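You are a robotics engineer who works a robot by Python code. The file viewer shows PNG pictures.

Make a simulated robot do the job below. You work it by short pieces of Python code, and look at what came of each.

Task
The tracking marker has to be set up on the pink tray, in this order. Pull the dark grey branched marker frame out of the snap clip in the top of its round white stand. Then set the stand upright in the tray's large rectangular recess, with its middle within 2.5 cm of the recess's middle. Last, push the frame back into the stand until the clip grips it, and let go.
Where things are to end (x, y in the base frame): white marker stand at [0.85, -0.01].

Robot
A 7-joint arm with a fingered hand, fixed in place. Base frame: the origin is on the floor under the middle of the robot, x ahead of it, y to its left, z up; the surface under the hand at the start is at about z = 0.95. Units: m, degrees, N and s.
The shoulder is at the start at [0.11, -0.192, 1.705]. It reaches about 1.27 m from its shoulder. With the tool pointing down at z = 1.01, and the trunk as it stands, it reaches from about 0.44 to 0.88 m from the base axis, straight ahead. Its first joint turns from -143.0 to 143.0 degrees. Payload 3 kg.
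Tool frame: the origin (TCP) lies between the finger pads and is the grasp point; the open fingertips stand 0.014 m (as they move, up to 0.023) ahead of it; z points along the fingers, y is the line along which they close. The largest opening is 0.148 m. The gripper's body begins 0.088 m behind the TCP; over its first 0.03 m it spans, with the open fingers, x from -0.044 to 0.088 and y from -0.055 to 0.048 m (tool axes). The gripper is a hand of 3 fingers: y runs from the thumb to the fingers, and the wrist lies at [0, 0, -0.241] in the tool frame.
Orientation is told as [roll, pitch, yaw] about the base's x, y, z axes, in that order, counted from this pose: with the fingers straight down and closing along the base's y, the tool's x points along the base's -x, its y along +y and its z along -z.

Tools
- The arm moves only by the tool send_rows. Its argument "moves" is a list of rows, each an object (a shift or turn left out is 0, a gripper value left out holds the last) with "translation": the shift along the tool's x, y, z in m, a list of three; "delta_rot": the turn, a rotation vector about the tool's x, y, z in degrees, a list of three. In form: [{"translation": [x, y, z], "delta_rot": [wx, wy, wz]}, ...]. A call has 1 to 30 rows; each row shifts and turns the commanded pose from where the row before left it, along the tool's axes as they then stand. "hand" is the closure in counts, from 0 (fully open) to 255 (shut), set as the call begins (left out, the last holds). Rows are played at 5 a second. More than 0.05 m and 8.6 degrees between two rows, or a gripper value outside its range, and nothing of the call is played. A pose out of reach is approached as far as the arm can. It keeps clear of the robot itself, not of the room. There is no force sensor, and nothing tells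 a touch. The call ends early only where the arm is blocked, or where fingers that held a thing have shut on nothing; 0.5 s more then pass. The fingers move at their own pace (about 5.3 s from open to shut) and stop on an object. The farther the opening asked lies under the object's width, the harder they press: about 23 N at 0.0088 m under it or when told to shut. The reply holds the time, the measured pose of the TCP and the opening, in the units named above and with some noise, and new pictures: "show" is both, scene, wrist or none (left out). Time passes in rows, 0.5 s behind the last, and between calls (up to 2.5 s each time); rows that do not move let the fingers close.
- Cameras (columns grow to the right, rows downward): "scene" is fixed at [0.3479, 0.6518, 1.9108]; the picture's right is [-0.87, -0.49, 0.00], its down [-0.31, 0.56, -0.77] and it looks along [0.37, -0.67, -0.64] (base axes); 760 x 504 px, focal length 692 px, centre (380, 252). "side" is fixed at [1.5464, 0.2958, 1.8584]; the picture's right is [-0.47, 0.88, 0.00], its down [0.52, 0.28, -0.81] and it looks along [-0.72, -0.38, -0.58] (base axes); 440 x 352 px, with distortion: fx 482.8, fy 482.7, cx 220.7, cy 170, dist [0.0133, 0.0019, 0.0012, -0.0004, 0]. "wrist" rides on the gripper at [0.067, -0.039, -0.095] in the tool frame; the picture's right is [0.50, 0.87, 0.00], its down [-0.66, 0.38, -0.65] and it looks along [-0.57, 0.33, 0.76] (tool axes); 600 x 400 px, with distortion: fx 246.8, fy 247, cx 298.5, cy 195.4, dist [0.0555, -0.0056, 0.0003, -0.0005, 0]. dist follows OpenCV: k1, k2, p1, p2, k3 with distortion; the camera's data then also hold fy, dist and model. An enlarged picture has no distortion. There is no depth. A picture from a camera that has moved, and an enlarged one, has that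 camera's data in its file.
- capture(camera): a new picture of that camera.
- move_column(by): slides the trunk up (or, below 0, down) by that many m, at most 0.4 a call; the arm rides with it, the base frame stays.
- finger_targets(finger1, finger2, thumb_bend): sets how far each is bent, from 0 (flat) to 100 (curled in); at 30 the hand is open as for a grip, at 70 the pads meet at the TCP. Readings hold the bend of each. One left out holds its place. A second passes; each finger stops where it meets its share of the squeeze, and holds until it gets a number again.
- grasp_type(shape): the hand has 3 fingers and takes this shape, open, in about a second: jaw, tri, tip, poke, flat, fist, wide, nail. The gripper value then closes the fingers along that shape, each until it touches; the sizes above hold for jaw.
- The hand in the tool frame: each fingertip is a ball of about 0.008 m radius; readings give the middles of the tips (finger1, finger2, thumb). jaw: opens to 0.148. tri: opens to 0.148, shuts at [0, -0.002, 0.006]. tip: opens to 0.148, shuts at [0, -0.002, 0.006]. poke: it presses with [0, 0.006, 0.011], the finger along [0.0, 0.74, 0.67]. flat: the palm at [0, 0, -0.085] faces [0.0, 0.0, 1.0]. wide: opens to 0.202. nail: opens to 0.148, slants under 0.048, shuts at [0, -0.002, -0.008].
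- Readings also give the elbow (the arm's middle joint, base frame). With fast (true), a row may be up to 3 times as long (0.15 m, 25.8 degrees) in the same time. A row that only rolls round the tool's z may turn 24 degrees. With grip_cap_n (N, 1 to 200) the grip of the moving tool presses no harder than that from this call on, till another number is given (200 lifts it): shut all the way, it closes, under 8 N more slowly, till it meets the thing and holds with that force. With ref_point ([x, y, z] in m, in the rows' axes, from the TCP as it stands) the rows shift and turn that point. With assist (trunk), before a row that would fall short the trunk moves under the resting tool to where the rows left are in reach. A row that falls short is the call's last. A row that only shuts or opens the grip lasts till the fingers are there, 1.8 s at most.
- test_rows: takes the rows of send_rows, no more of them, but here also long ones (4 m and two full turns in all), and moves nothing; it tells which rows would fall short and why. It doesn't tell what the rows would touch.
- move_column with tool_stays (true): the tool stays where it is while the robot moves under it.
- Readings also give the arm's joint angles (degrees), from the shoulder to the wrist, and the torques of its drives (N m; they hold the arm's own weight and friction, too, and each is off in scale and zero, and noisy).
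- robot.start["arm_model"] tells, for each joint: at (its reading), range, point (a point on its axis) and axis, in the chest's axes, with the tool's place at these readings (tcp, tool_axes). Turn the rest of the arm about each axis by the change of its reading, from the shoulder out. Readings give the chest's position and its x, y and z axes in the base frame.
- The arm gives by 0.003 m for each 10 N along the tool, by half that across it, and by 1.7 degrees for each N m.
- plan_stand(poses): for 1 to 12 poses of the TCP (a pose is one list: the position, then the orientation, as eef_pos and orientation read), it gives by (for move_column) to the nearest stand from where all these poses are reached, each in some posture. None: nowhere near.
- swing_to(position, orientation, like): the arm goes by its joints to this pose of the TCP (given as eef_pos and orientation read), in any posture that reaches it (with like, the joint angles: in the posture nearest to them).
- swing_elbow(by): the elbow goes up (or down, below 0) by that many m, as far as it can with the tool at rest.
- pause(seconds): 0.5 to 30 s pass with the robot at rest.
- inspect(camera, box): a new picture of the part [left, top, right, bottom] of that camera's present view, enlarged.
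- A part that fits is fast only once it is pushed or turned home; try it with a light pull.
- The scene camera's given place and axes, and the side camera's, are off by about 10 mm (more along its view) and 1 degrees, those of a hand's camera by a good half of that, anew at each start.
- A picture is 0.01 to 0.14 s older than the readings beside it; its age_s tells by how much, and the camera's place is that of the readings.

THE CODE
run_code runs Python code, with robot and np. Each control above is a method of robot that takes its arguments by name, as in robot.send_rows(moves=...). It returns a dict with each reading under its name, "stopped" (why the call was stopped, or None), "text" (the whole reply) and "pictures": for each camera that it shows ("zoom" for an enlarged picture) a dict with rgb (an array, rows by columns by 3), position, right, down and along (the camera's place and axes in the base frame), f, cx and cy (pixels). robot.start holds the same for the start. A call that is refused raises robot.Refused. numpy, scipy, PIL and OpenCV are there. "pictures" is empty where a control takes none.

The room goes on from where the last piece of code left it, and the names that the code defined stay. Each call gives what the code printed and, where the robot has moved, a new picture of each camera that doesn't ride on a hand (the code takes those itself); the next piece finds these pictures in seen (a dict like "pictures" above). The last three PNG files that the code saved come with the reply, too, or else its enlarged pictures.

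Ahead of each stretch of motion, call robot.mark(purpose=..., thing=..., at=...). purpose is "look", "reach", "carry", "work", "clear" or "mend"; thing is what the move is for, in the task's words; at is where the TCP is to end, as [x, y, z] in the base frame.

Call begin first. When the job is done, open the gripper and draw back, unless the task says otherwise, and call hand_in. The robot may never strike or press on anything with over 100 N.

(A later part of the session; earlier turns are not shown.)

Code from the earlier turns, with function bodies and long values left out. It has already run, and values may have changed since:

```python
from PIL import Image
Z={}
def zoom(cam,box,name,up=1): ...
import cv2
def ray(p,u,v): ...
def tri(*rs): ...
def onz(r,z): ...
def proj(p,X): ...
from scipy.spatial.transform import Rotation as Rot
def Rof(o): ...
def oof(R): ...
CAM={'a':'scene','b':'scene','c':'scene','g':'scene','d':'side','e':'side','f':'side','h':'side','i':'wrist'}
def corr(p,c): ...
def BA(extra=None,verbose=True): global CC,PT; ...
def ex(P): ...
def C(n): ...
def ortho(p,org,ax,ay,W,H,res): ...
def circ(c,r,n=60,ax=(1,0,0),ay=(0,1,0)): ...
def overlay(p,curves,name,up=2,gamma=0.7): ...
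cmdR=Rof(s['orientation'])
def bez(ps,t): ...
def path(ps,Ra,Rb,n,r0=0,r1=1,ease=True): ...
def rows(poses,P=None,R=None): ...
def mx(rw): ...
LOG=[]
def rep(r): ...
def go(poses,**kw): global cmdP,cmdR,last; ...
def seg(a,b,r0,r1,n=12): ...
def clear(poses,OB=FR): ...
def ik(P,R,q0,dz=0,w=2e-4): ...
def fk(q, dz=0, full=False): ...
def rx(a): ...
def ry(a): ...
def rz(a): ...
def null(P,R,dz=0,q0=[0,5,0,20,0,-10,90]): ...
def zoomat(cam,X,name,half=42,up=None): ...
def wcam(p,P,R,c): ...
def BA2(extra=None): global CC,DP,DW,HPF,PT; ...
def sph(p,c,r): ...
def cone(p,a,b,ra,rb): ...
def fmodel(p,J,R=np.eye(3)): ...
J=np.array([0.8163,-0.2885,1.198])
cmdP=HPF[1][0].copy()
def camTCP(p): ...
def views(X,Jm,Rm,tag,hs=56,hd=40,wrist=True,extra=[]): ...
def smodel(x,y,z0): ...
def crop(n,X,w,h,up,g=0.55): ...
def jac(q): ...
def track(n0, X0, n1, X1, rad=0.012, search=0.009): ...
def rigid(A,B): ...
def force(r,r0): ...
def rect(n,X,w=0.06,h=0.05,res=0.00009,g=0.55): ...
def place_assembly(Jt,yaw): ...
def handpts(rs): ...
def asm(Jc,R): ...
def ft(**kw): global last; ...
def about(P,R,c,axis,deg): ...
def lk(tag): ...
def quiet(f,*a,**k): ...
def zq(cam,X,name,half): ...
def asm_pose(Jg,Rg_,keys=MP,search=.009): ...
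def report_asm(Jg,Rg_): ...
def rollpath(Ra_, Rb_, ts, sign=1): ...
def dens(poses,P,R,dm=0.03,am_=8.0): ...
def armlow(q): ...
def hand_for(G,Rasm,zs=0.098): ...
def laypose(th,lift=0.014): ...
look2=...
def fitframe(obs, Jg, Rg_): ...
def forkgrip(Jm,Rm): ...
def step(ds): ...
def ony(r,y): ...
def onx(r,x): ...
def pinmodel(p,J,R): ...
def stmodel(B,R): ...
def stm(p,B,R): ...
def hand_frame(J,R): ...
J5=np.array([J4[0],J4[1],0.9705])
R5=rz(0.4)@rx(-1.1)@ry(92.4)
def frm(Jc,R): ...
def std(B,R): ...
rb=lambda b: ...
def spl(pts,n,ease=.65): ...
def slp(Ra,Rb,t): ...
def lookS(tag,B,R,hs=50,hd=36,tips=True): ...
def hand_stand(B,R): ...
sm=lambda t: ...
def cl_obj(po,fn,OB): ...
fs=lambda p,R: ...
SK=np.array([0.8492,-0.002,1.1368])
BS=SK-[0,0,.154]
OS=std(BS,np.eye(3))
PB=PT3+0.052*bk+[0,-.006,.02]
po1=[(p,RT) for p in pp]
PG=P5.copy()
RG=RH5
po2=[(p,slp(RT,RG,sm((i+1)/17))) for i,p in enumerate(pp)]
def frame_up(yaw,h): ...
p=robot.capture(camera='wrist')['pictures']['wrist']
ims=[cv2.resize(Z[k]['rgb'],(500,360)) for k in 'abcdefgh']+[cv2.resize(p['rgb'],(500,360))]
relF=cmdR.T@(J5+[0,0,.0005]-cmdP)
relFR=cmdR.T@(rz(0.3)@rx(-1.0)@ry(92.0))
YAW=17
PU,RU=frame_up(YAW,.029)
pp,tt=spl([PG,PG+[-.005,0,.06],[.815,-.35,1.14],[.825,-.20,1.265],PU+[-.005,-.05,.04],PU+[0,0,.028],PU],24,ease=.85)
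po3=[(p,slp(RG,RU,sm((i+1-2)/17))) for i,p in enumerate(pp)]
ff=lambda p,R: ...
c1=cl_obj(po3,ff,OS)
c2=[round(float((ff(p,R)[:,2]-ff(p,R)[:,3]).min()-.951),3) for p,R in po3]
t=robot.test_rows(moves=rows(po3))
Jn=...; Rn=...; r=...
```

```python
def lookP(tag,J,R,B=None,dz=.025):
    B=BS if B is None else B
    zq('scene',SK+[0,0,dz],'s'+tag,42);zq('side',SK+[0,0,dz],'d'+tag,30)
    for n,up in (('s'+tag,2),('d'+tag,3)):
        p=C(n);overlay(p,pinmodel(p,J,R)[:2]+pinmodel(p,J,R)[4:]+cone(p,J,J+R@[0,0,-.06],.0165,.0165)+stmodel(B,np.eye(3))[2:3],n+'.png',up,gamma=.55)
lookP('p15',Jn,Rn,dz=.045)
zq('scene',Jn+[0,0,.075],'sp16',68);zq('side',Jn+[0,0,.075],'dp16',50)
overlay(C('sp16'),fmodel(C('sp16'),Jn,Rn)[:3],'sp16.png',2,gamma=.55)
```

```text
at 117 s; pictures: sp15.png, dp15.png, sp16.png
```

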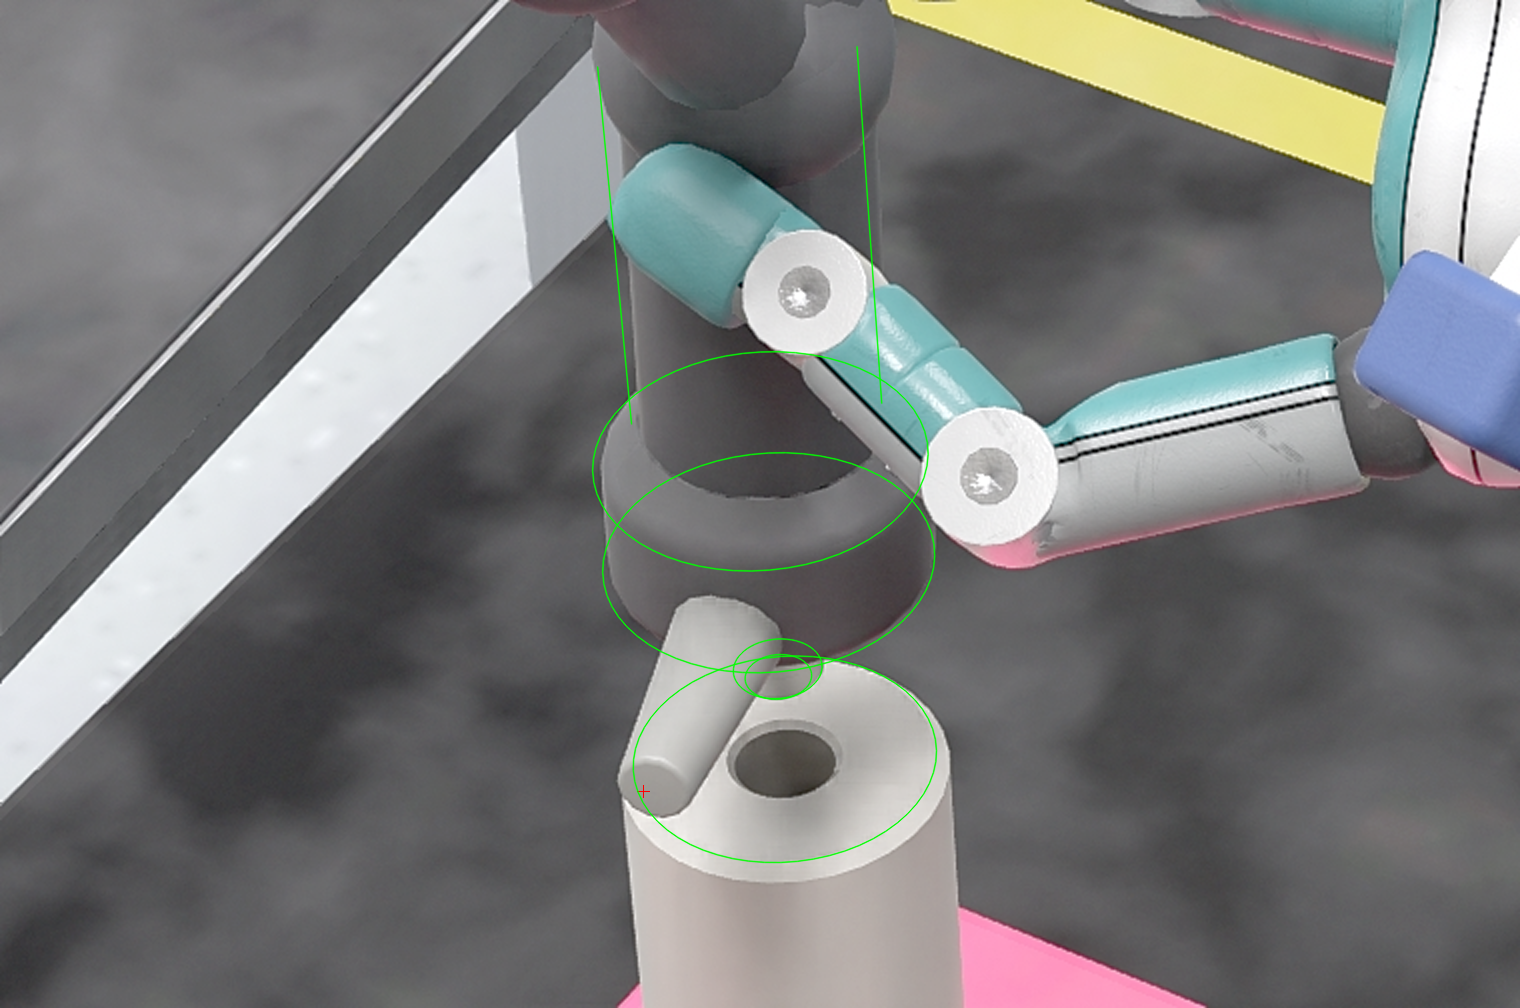

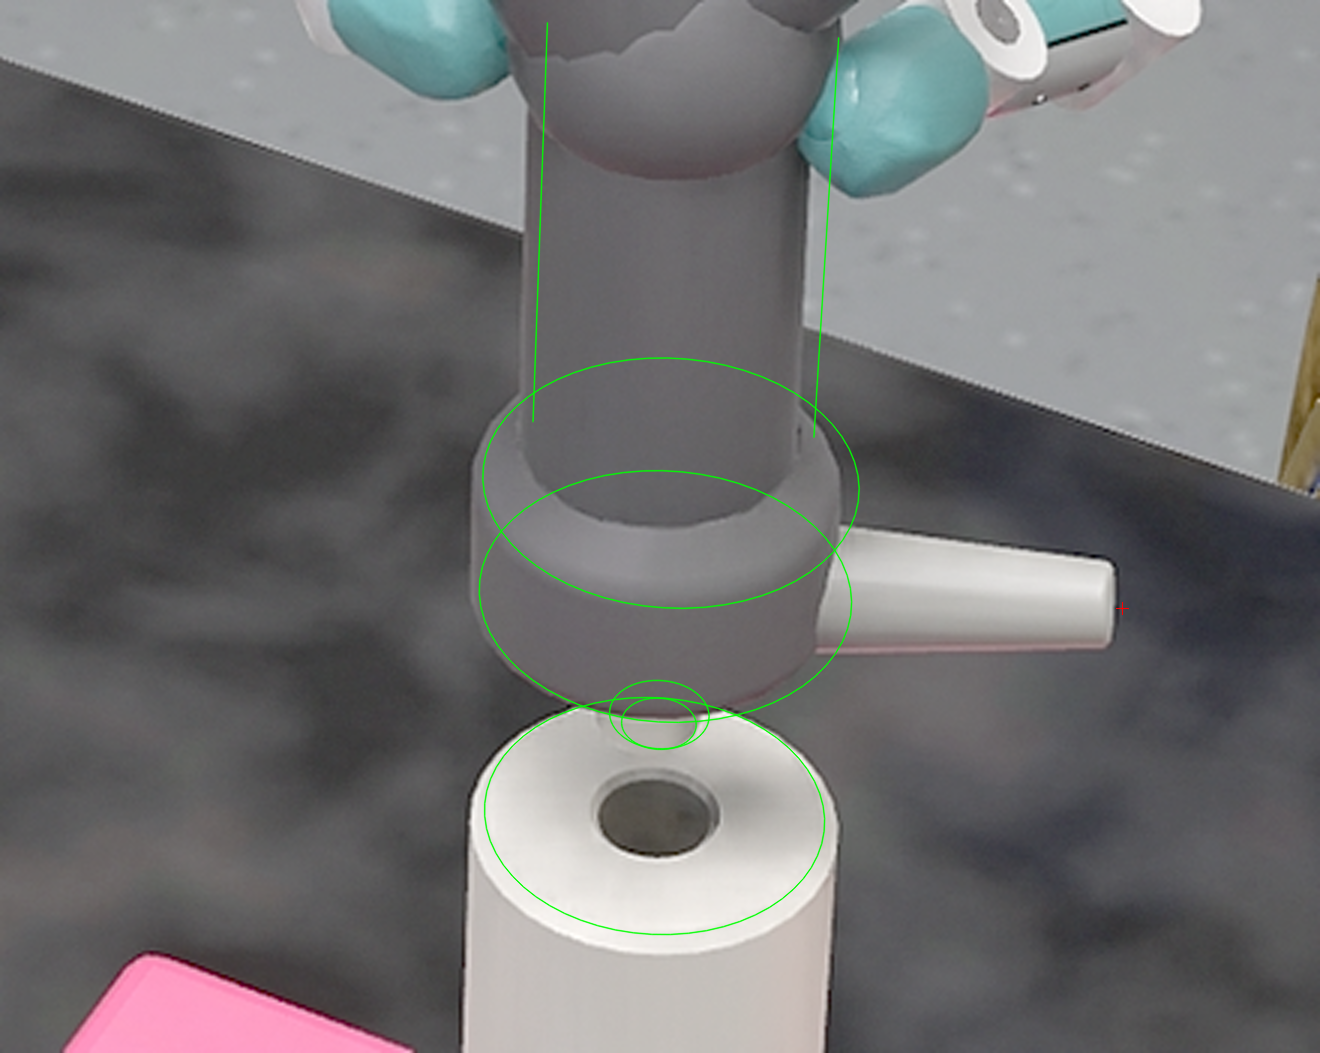

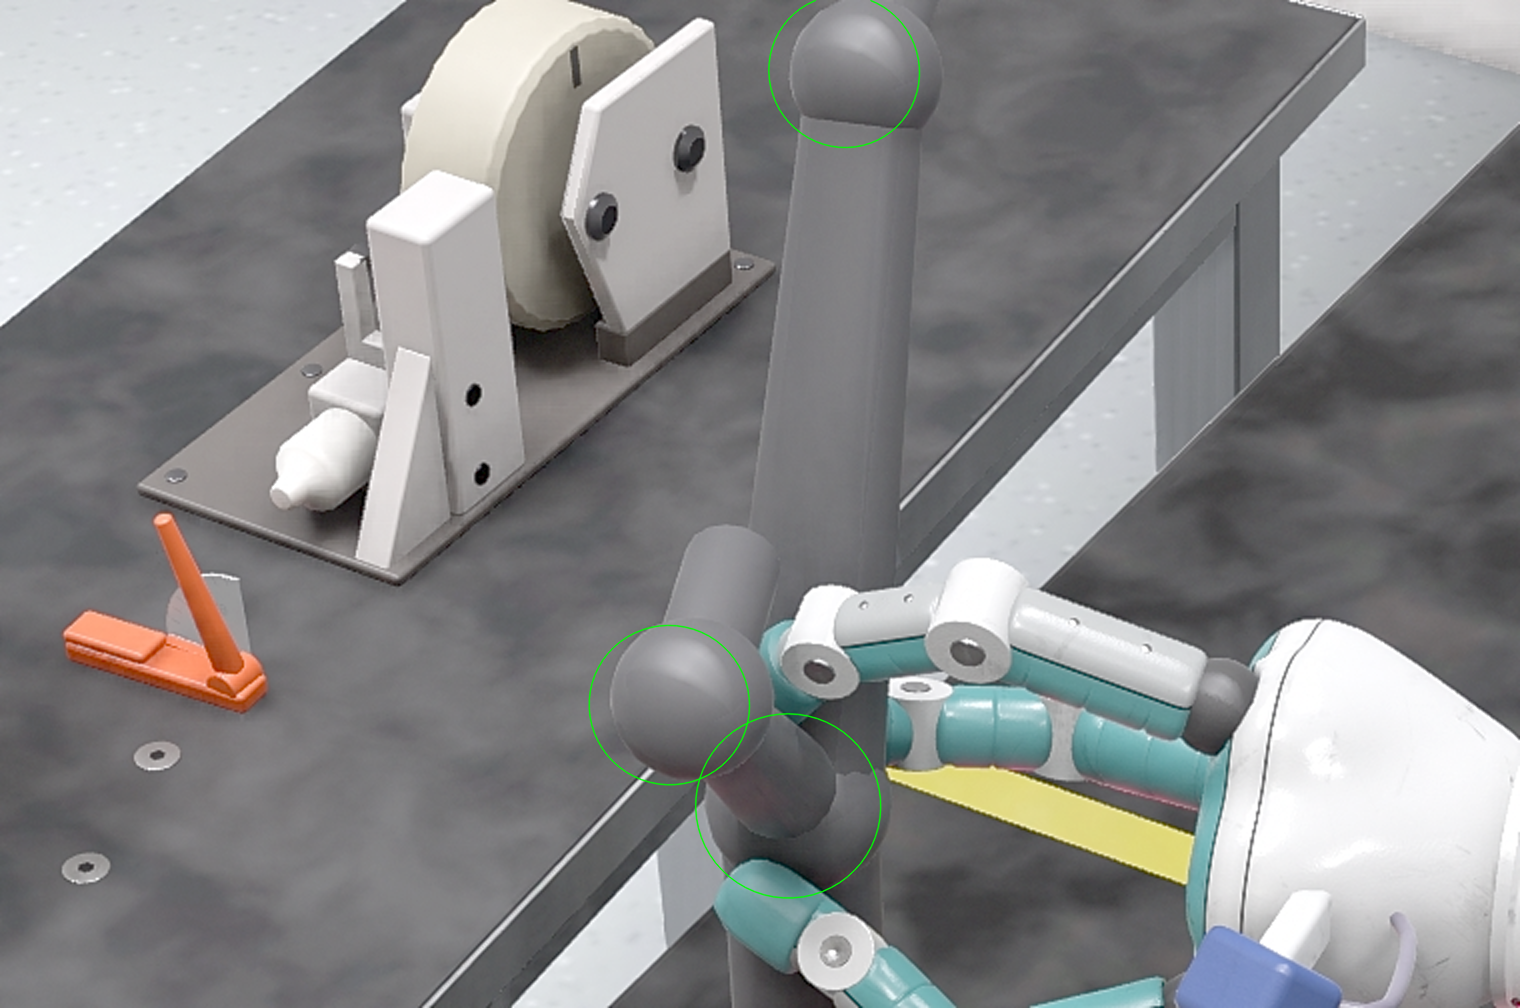

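```python
tipn=Jn+Rn@[0,0,-.107]+[.001,-.0008,.0004]
ax=np.array([-.0118,-.0192,1]);ax/=np.linalg.norm(ax)
Ra=Rot.align_vectors([ax],[[0,0,1]])[0].as_matrix()@Rn;Ja=tipn+ax*.107
relF=cmdR.T@(Ja-cmdP);relFR=cmdR.T@Ra
rU0=last;eU=np.array(last['eef_pos'])-cmdP
def stepU(hs):
    r=quiet(go,[frame_up(YAW,h) for h in hs]);F=force(r,rU0)
    print('h',hs[-1],r['stopped'],r['clock'],'lag mm',((np.array(r['eef_pos'])-cmdP-eU)*1000).round(1),'F',F.round(1),r['bend'],np.round(np.array(r['fingertips'])*1000,1).tolist(),r['joint torques'])
    return r,F
robot.mark(purpose='work',thing='marker frame',at=[float(a) for a in frame_up(YAW,0)[0]])
r,F=stepU([.025,.020,.0165,.014,.012,.010])
lookP('p17',cmdP+cmdR@relF,cmdR@relFR,dz=.035)
```

```text
h 0.01 None 118.7 lag mm [ 0.7 -0.2  0.2] F [-4.2 -0.6  1.1] [61.0, 59.0, 60.0] [[21.9, 12.8, 5.1], [-24.2, 14.2, 5.1], [0.4, -26.0, 4.6]] [0.13, 14.5, -7.81, 5.08, 1.49, 1.27, -0.04]
at 119 s; pictures: scene, side, sp17.png, dp17.png
```

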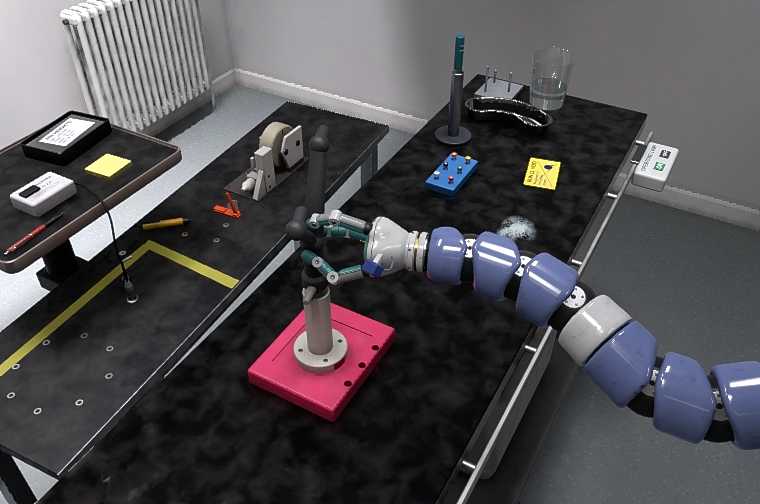

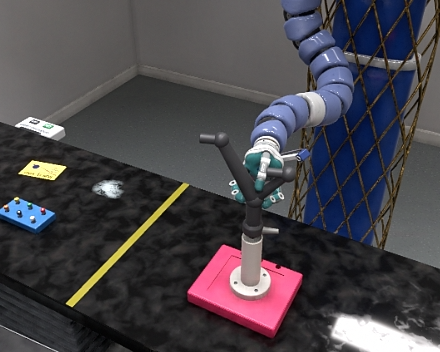

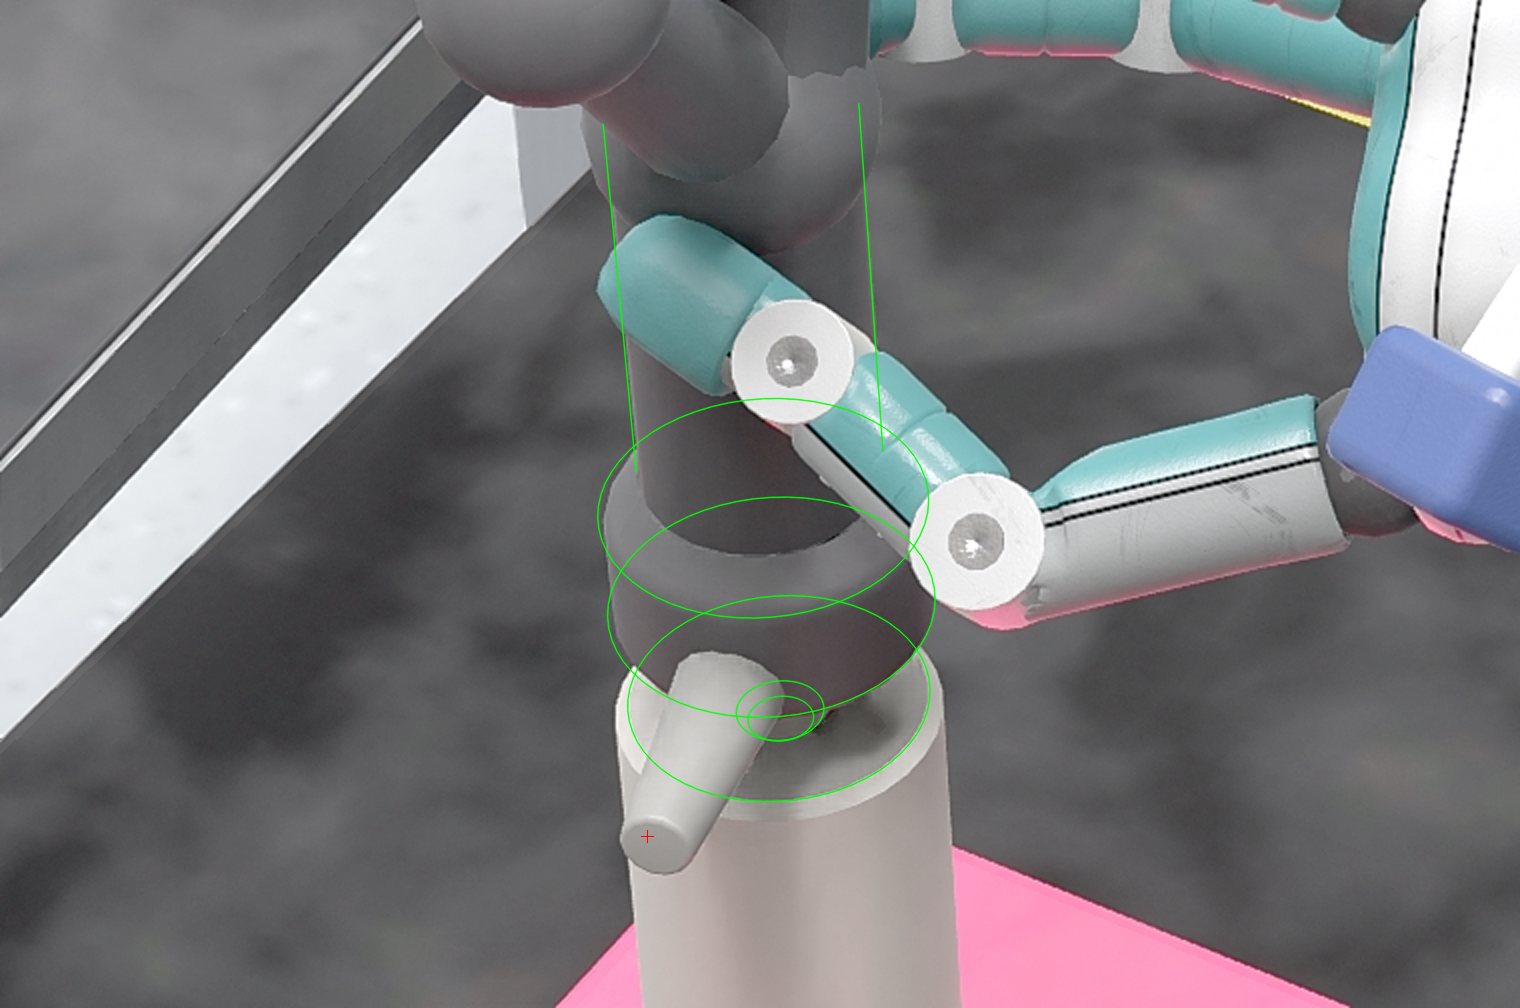

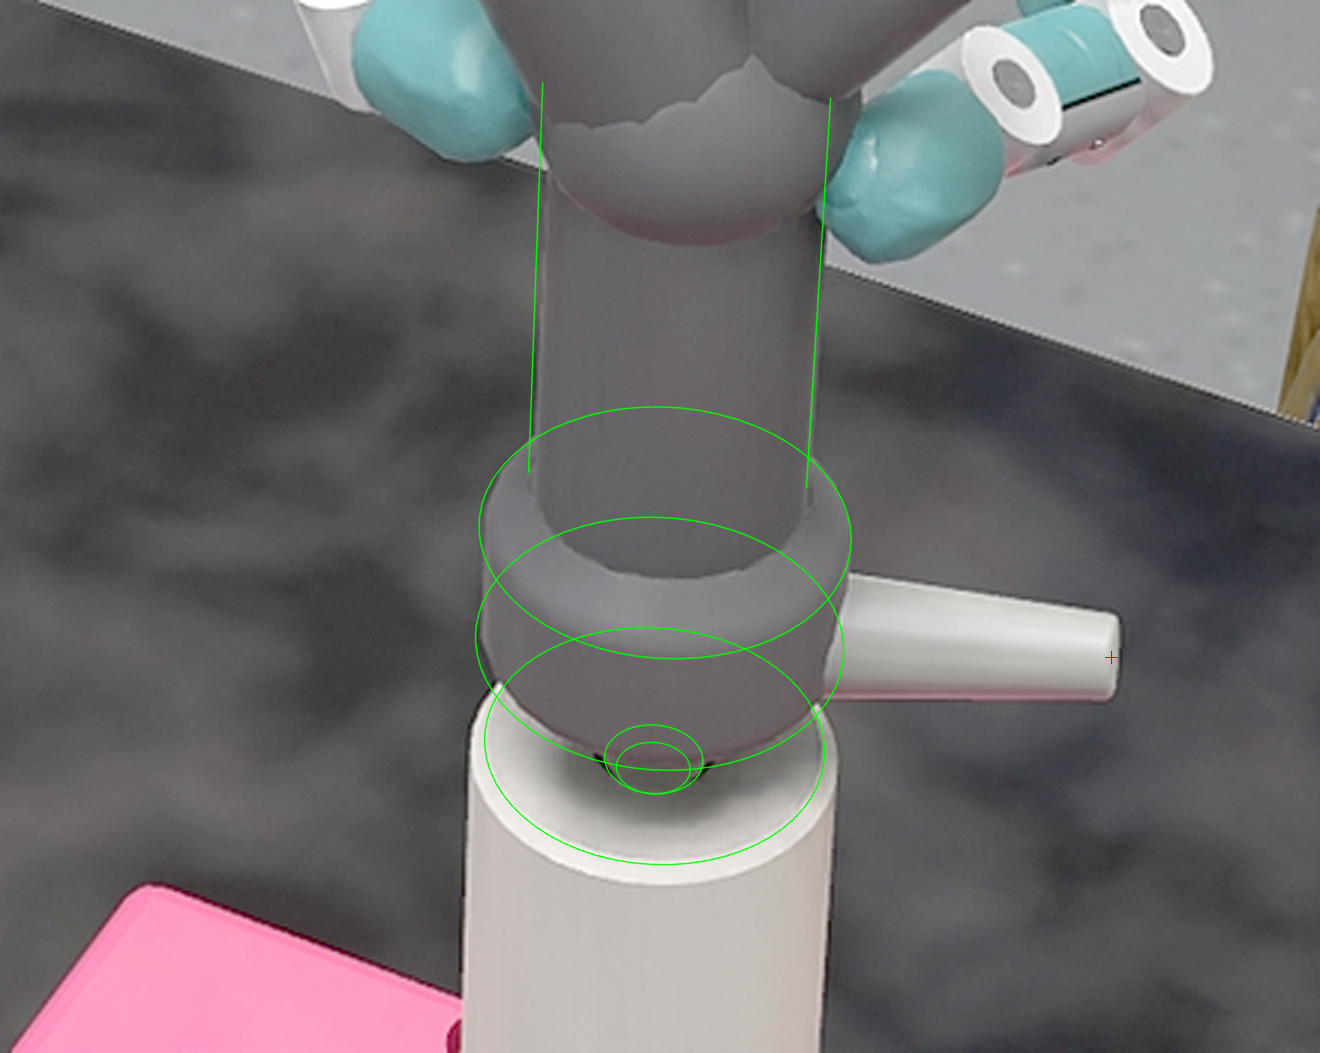

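```python
rU0=dict(r);rU0['joint torques']=(np.array(r['joint torques'])+np.array(LOG[-2]['joint torques']))/2
r,F=stepU([.0075,.005,.003,.001,-.0005])
lookP('p18',cmdP+cmdR@relF,cmdR@relFR,dz=.035)
```

```text
h -0.0005 None 120.4 lag mm [-0.4 -1.6  1.8] F [  3.7   4.6 -12.6] [61.0, 59.0, 60.0] [[21.9, 12.8, 5.1], [-24.2, 14.2, 5.1], [0.4, -26.0, 4.6]] [-1.6, 6.65, -5.73, -2.51, 0.5, -2.4, -0.06]
at 120 s; pictures: scene, side, sp18.png, dp18.png
```

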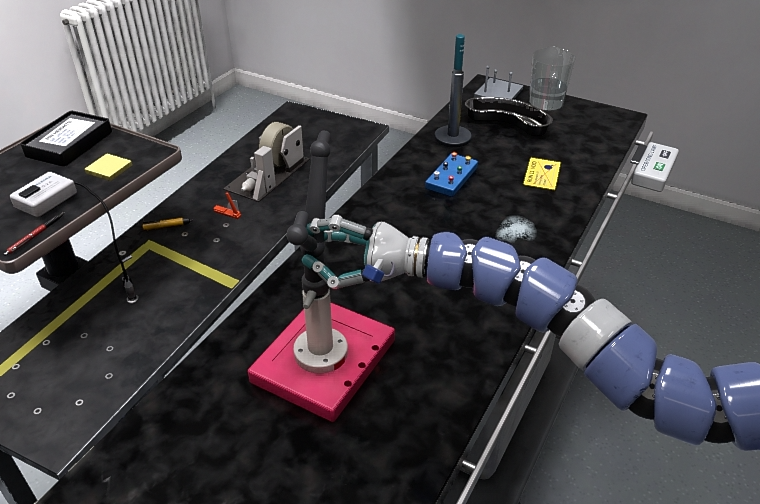

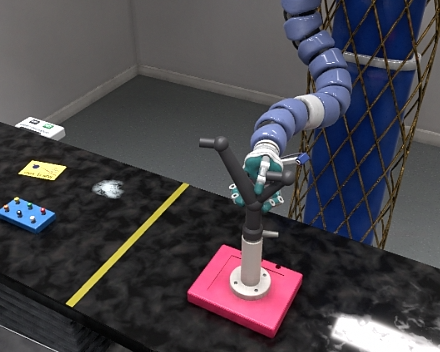

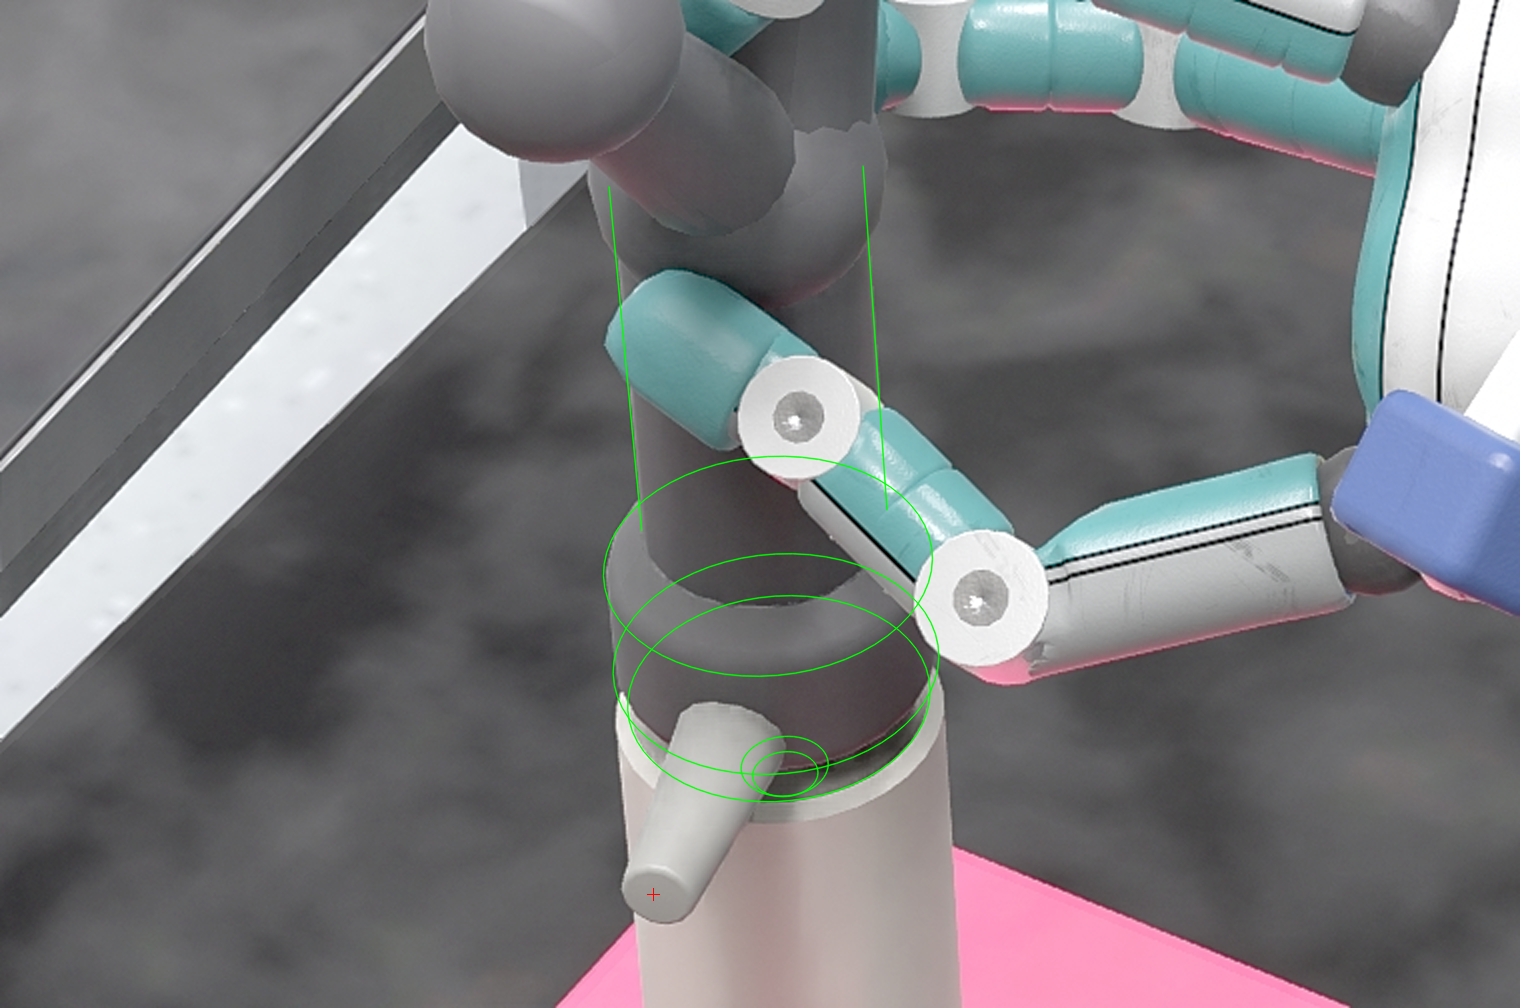

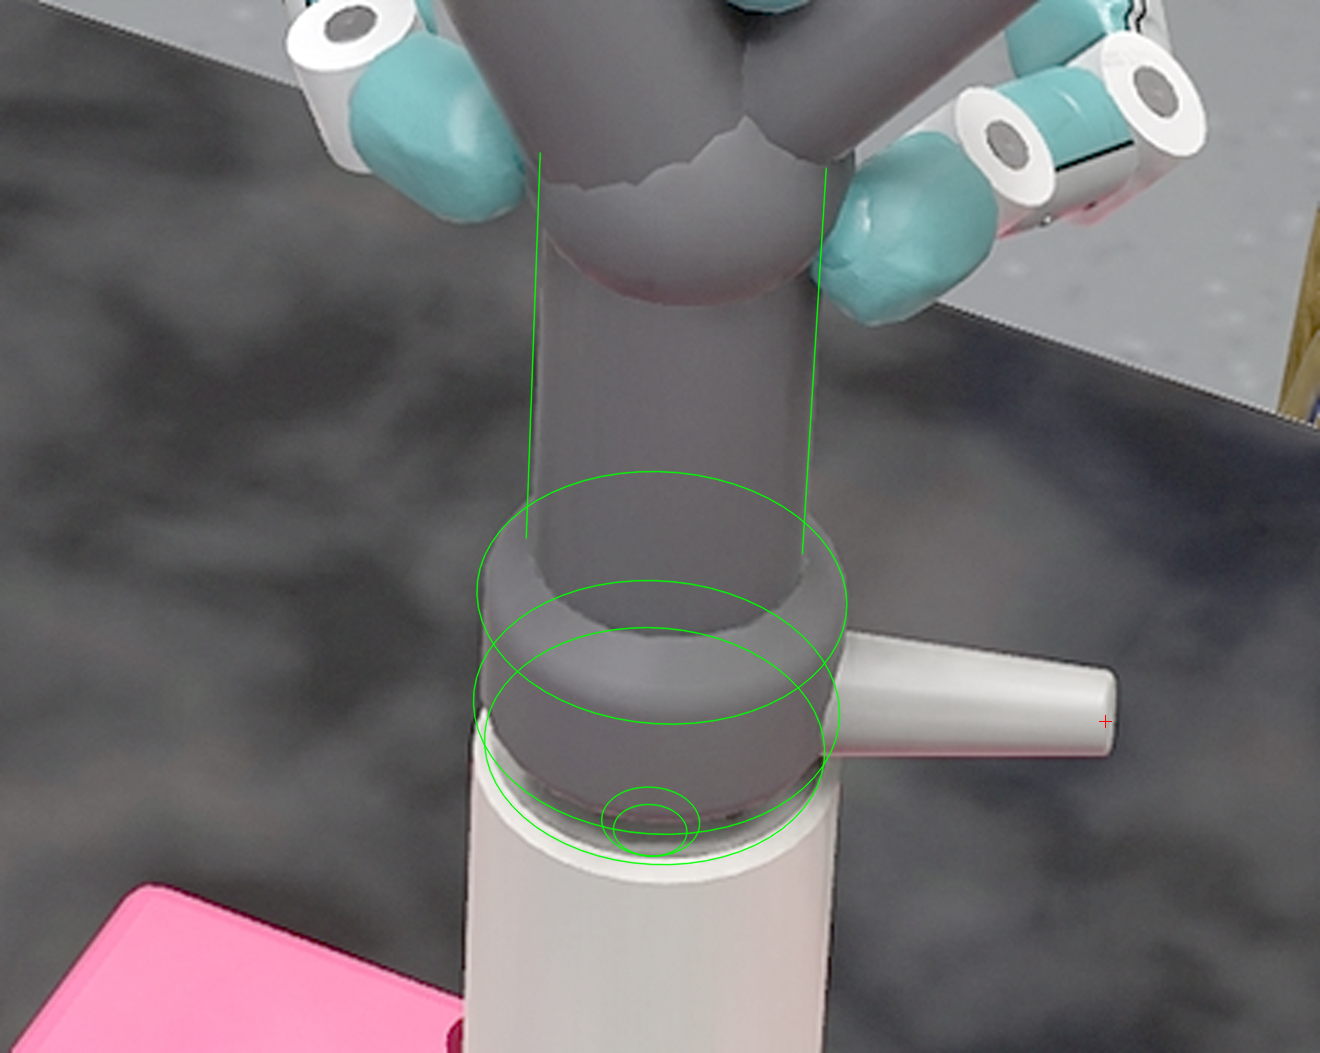

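```python
def shift(a,b,box,up):
    x0,y0,x1,y1=[int(v/up) for v in box];g=lambda n:cv2.resize(cv2.cvtColor(Z[n]['rgb'],cv2.COLOR_RGB2GRAY).astype(np.float32),None,fx=4,fy=4,interpolation=cv2.INTER_CUBIC)
    A=g(a)[4*y0:4*y1,4*x0:4*x1];m=24;X0,Y0=max(0,4*(x0-m)),max(0,4*(y0-m));B=g(b)[Y0:4*(y1+m),X0:4*(x1+m)]
    s=cv2.matchTemplate(B,A,cv2.TM_CCOEFF_NORMED);_,v,_,l=cv2.minMaxLoc(s)
    return round((l[0]+X0-4*x0)/4*up,1),round((l[1]+Y0-4*y0)/4*up,1),round(v,3)
def trk(tag): print('peg px scene',shift('sp18','s'+tag,(620,800,740,930),2),'side',shift('dp18','d'+tag,(950,630,1140,775),3),'| stand rim scene',shift('sp18','s'+tag,(800,785,900,840),2),'side',shift('dp18','d'+tag,(560,850,760,900),3))
r,F=stepU([-.002,-.0035,-.0045])
lookP('p19',SK+[0,0,.093],rz(YAW),dz=.035);trk('p19')
```

```text
h -0.0045 None 121.6 lag mm [ 0.8 -0.4  5.7] F [  2.4   4.2 -33.1] [60.0, 59.0, 60.0] [[22.7, 13.8, 5.2], [-24.4, 15.1, 5.4], [0.1, -24.0, 4.9]] [-0.24, -8.7, -1.49, -11.01, -0.99, -6.7, -0.2]
peg px scene (0.0, -1.5, 0.995) side (-2.2, 0.8, 0.999) | stand rim scene (-1.0, -0.5, 0.986) side (-2.2, 0.8, 0.988)
at 122 s; pictures: scene, side, sp19.png, dp19.png
```

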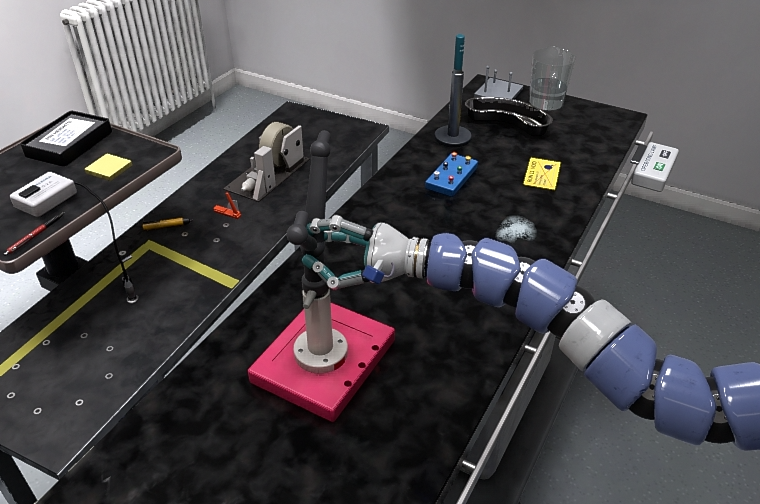

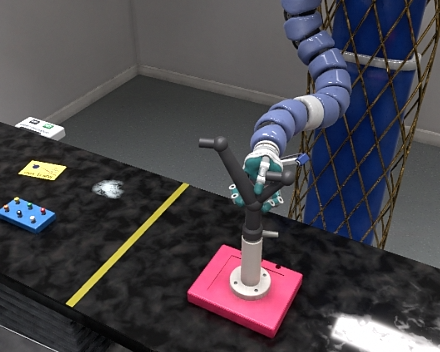

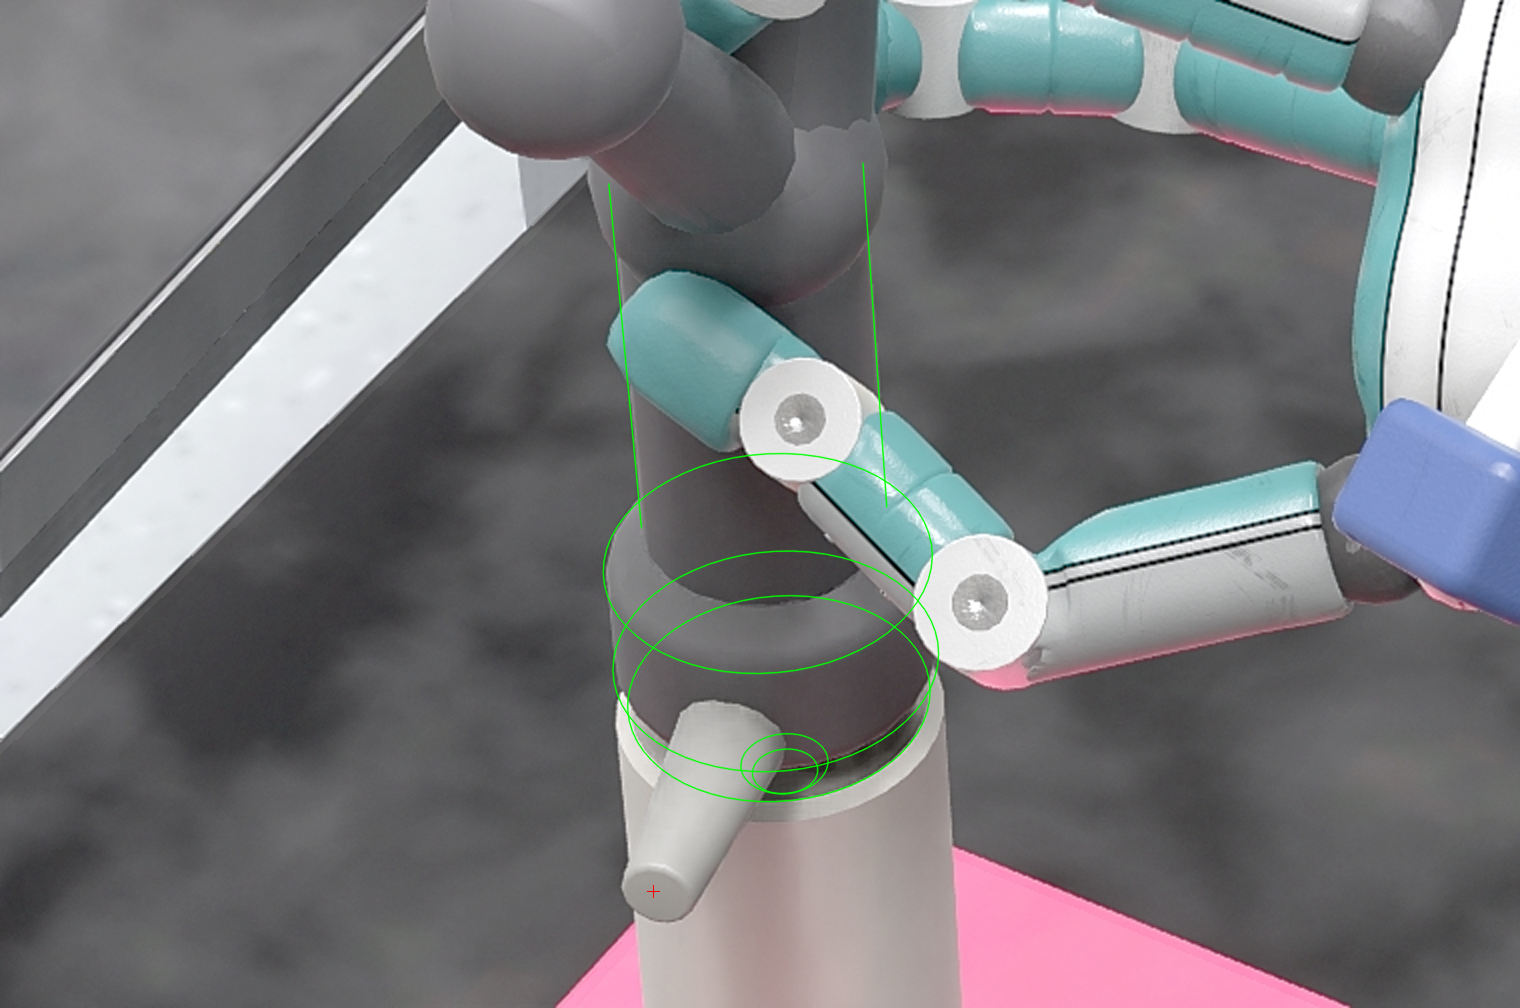

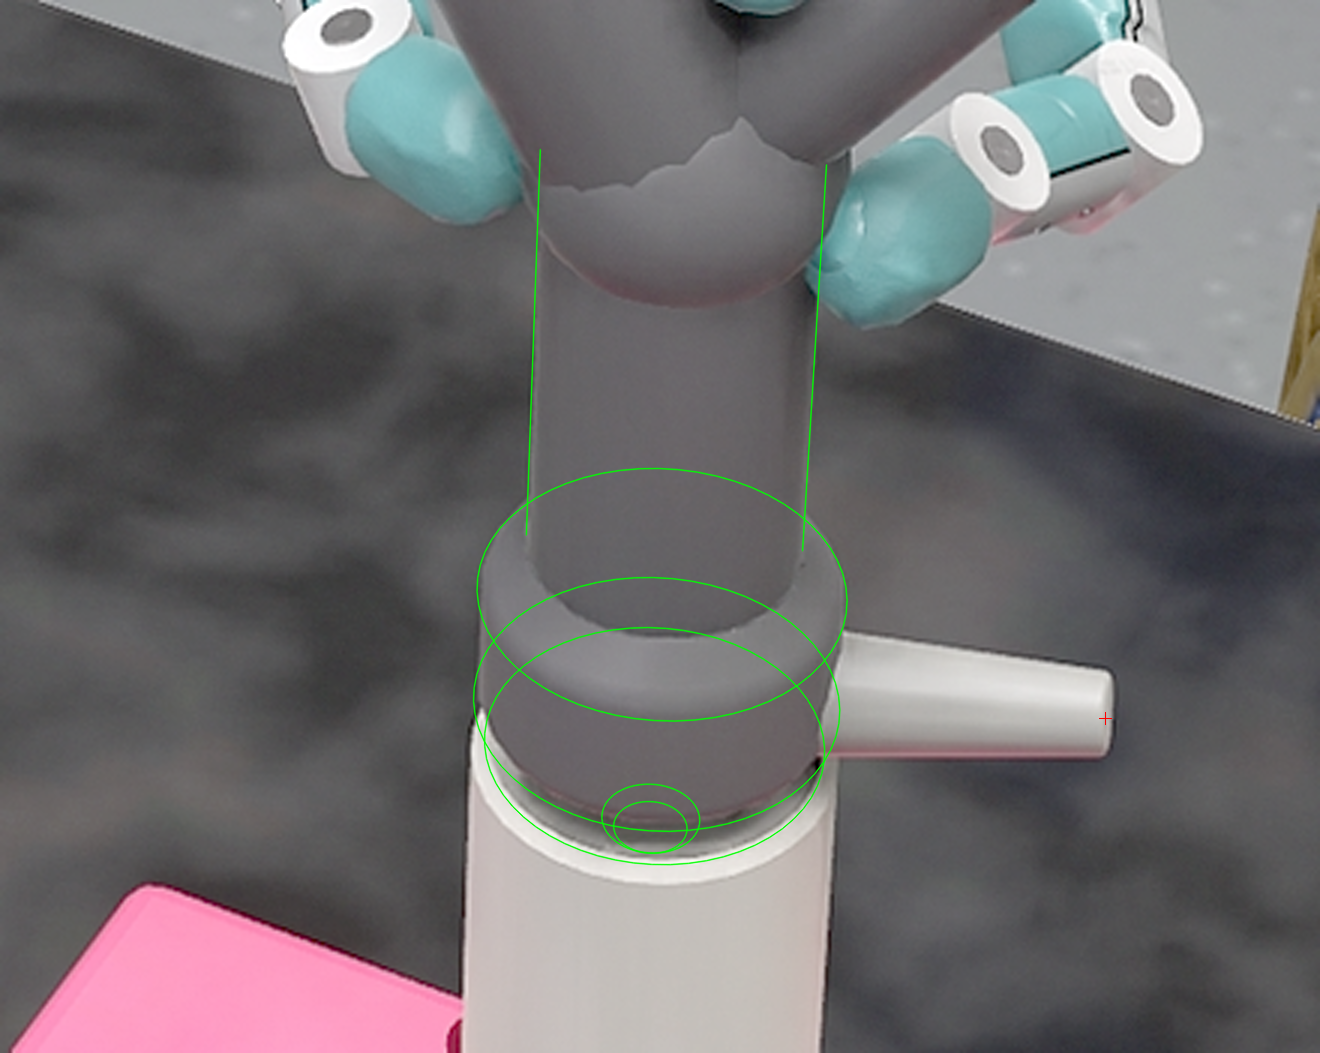

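```python
def unwrap(n,c,z0,r_,span=70):
    p=C(n);d=np.array(p['position'])[:2]-c[:2];a0=np.arctan2(d[1],d[0])
    A,H=np.meshgrid(a0+np.radians(np.linspace(-span,span,360)),np.linspace(.035,-.01,900))
    X=np.c_[c[0]+r_*np.cos(A.ravel()),c[1]+r_*np.sin(A.ravel()),z0+H.ravel()]
    uv=proj(p,X).astype(np.float32)-.5
    im=cv2.remap(p['rgb'],uv[:,0].reshape(A.shape),uv[:,1].reshape(A.shape),cv2.INTER_CUBIC)
    return (255*(im/255.)**.55).astype(np.uint8)
overlay(C('refD'),[],'refD.png',3,gamma=.55)
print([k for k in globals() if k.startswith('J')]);print(J)
c0=np.array(J);z00=0.951+.154
ims=[unwrap('refS',c0,z00,.022),unwrap('sp19',SK,SK[2],.022),unwrap('refD',c0,z00,.022),unwrap('dp19',SK,SK[2],.022)]
im=np.ascontiguousarray(np.hstack(ims))
for k in range(0,900,100):
    for x in range(0,1440,180): cv2.line(im,(x-8,k),(x+8,k),(0,255,0),1)
Image.fromarray(im).save('cmp.png')
```

```text
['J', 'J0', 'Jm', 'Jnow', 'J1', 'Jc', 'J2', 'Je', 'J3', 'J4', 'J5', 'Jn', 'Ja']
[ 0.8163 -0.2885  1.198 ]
at 122 s; pictures: refD.png, cmp.png
```

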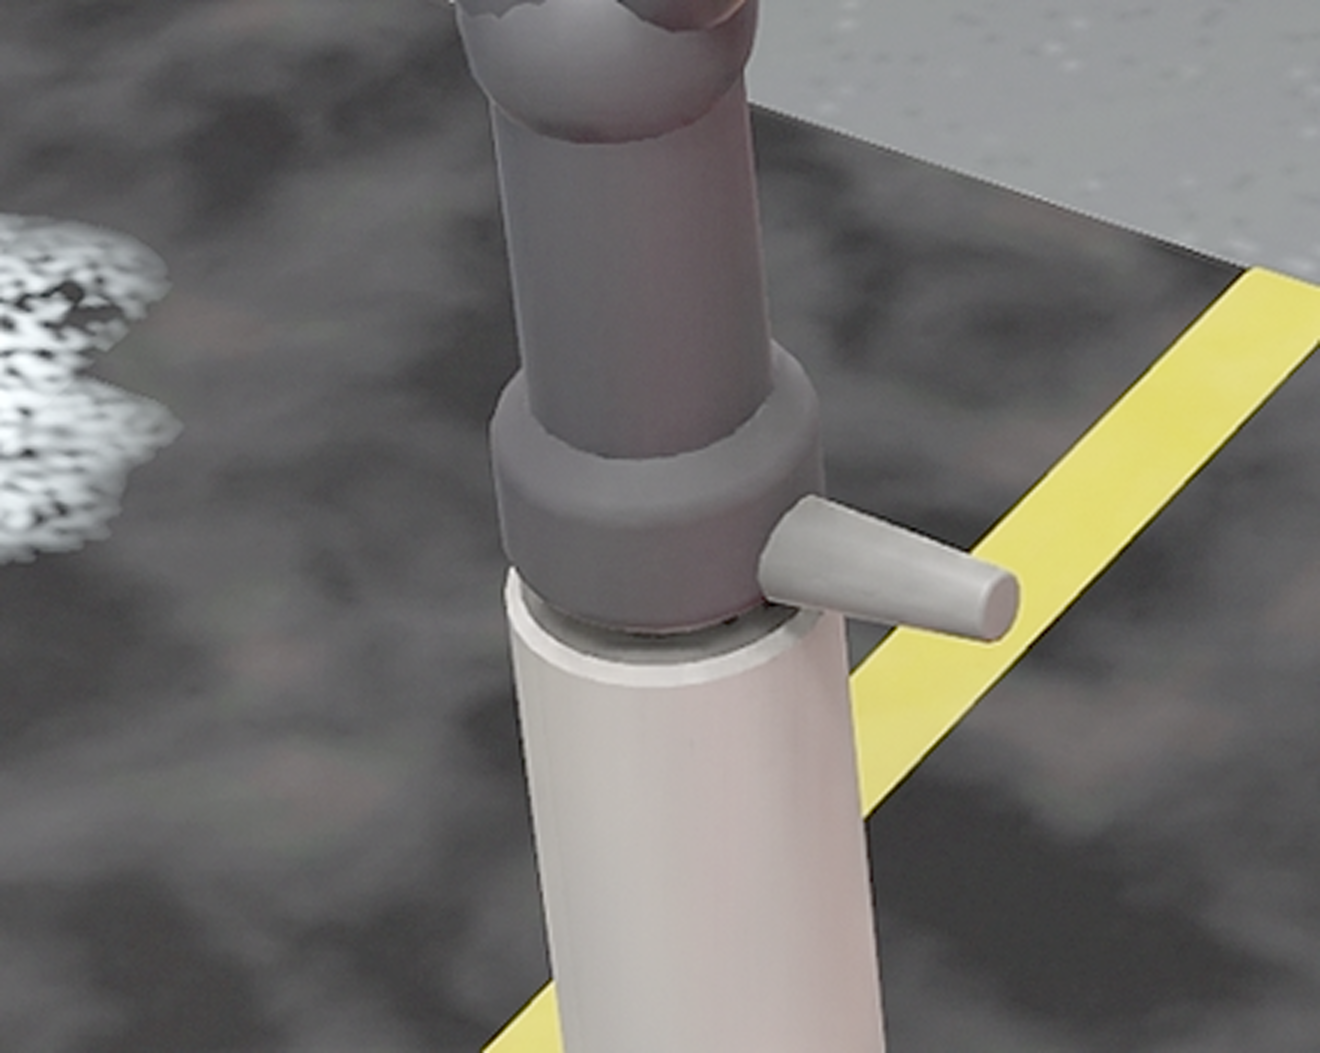

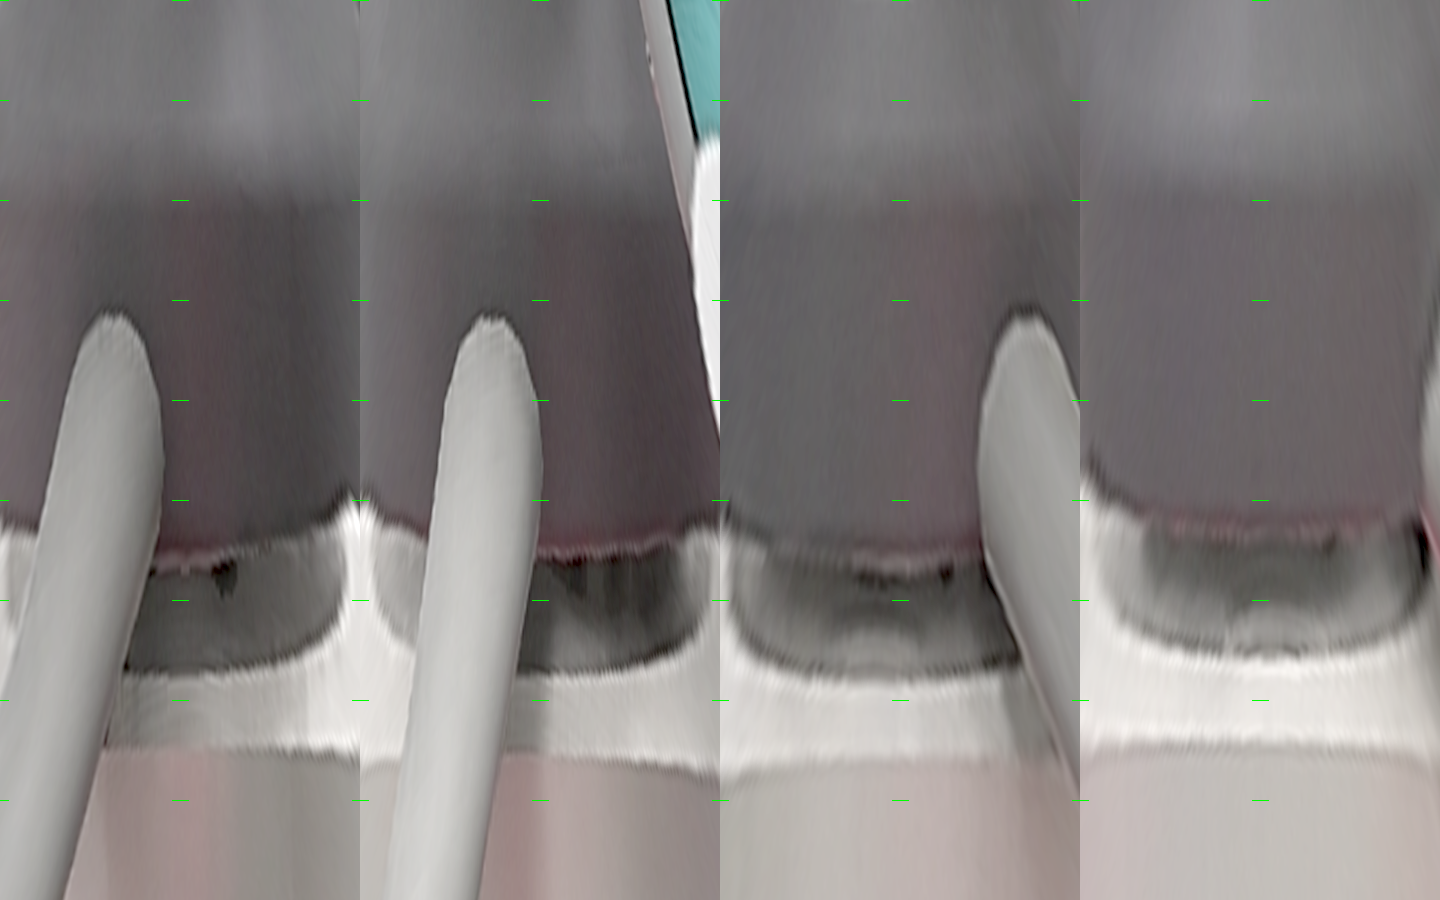

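```python
robot.mark(purpose='work',thing='marker frame',at=[float(a) for a in frame_up(YAW,.0045)[0]])
r,F=stepU([-.002,.001,.003,.0045])
lookP('p20',SK+[0,0,.093],rz(YAW),dz=.035);trk('p20')
```

```text
h 0.0045 None 123.1 lag mm [-0.4 -0.8  0.6] F [-3.6 -0.1 10.9] [61.0, 59.0, 59.0] [[21.3, 11.8, 5.2], [-26.0, 12.8, 5.3], [0.0, -26.4, 5.0]] [-1.08, 21.68, -9.93, 9.32, 1.95, 3.08, 0.12]
peg px scene (-2.5, -4.5, 0.976) side (21.8, -18.0, 0.997) | stand rim scene (0.5, 0.0, 0.992) side (20.2, -13.5, 0.983)
at 123 s; pictures: scene, side, sp20.png, dp20.png
```

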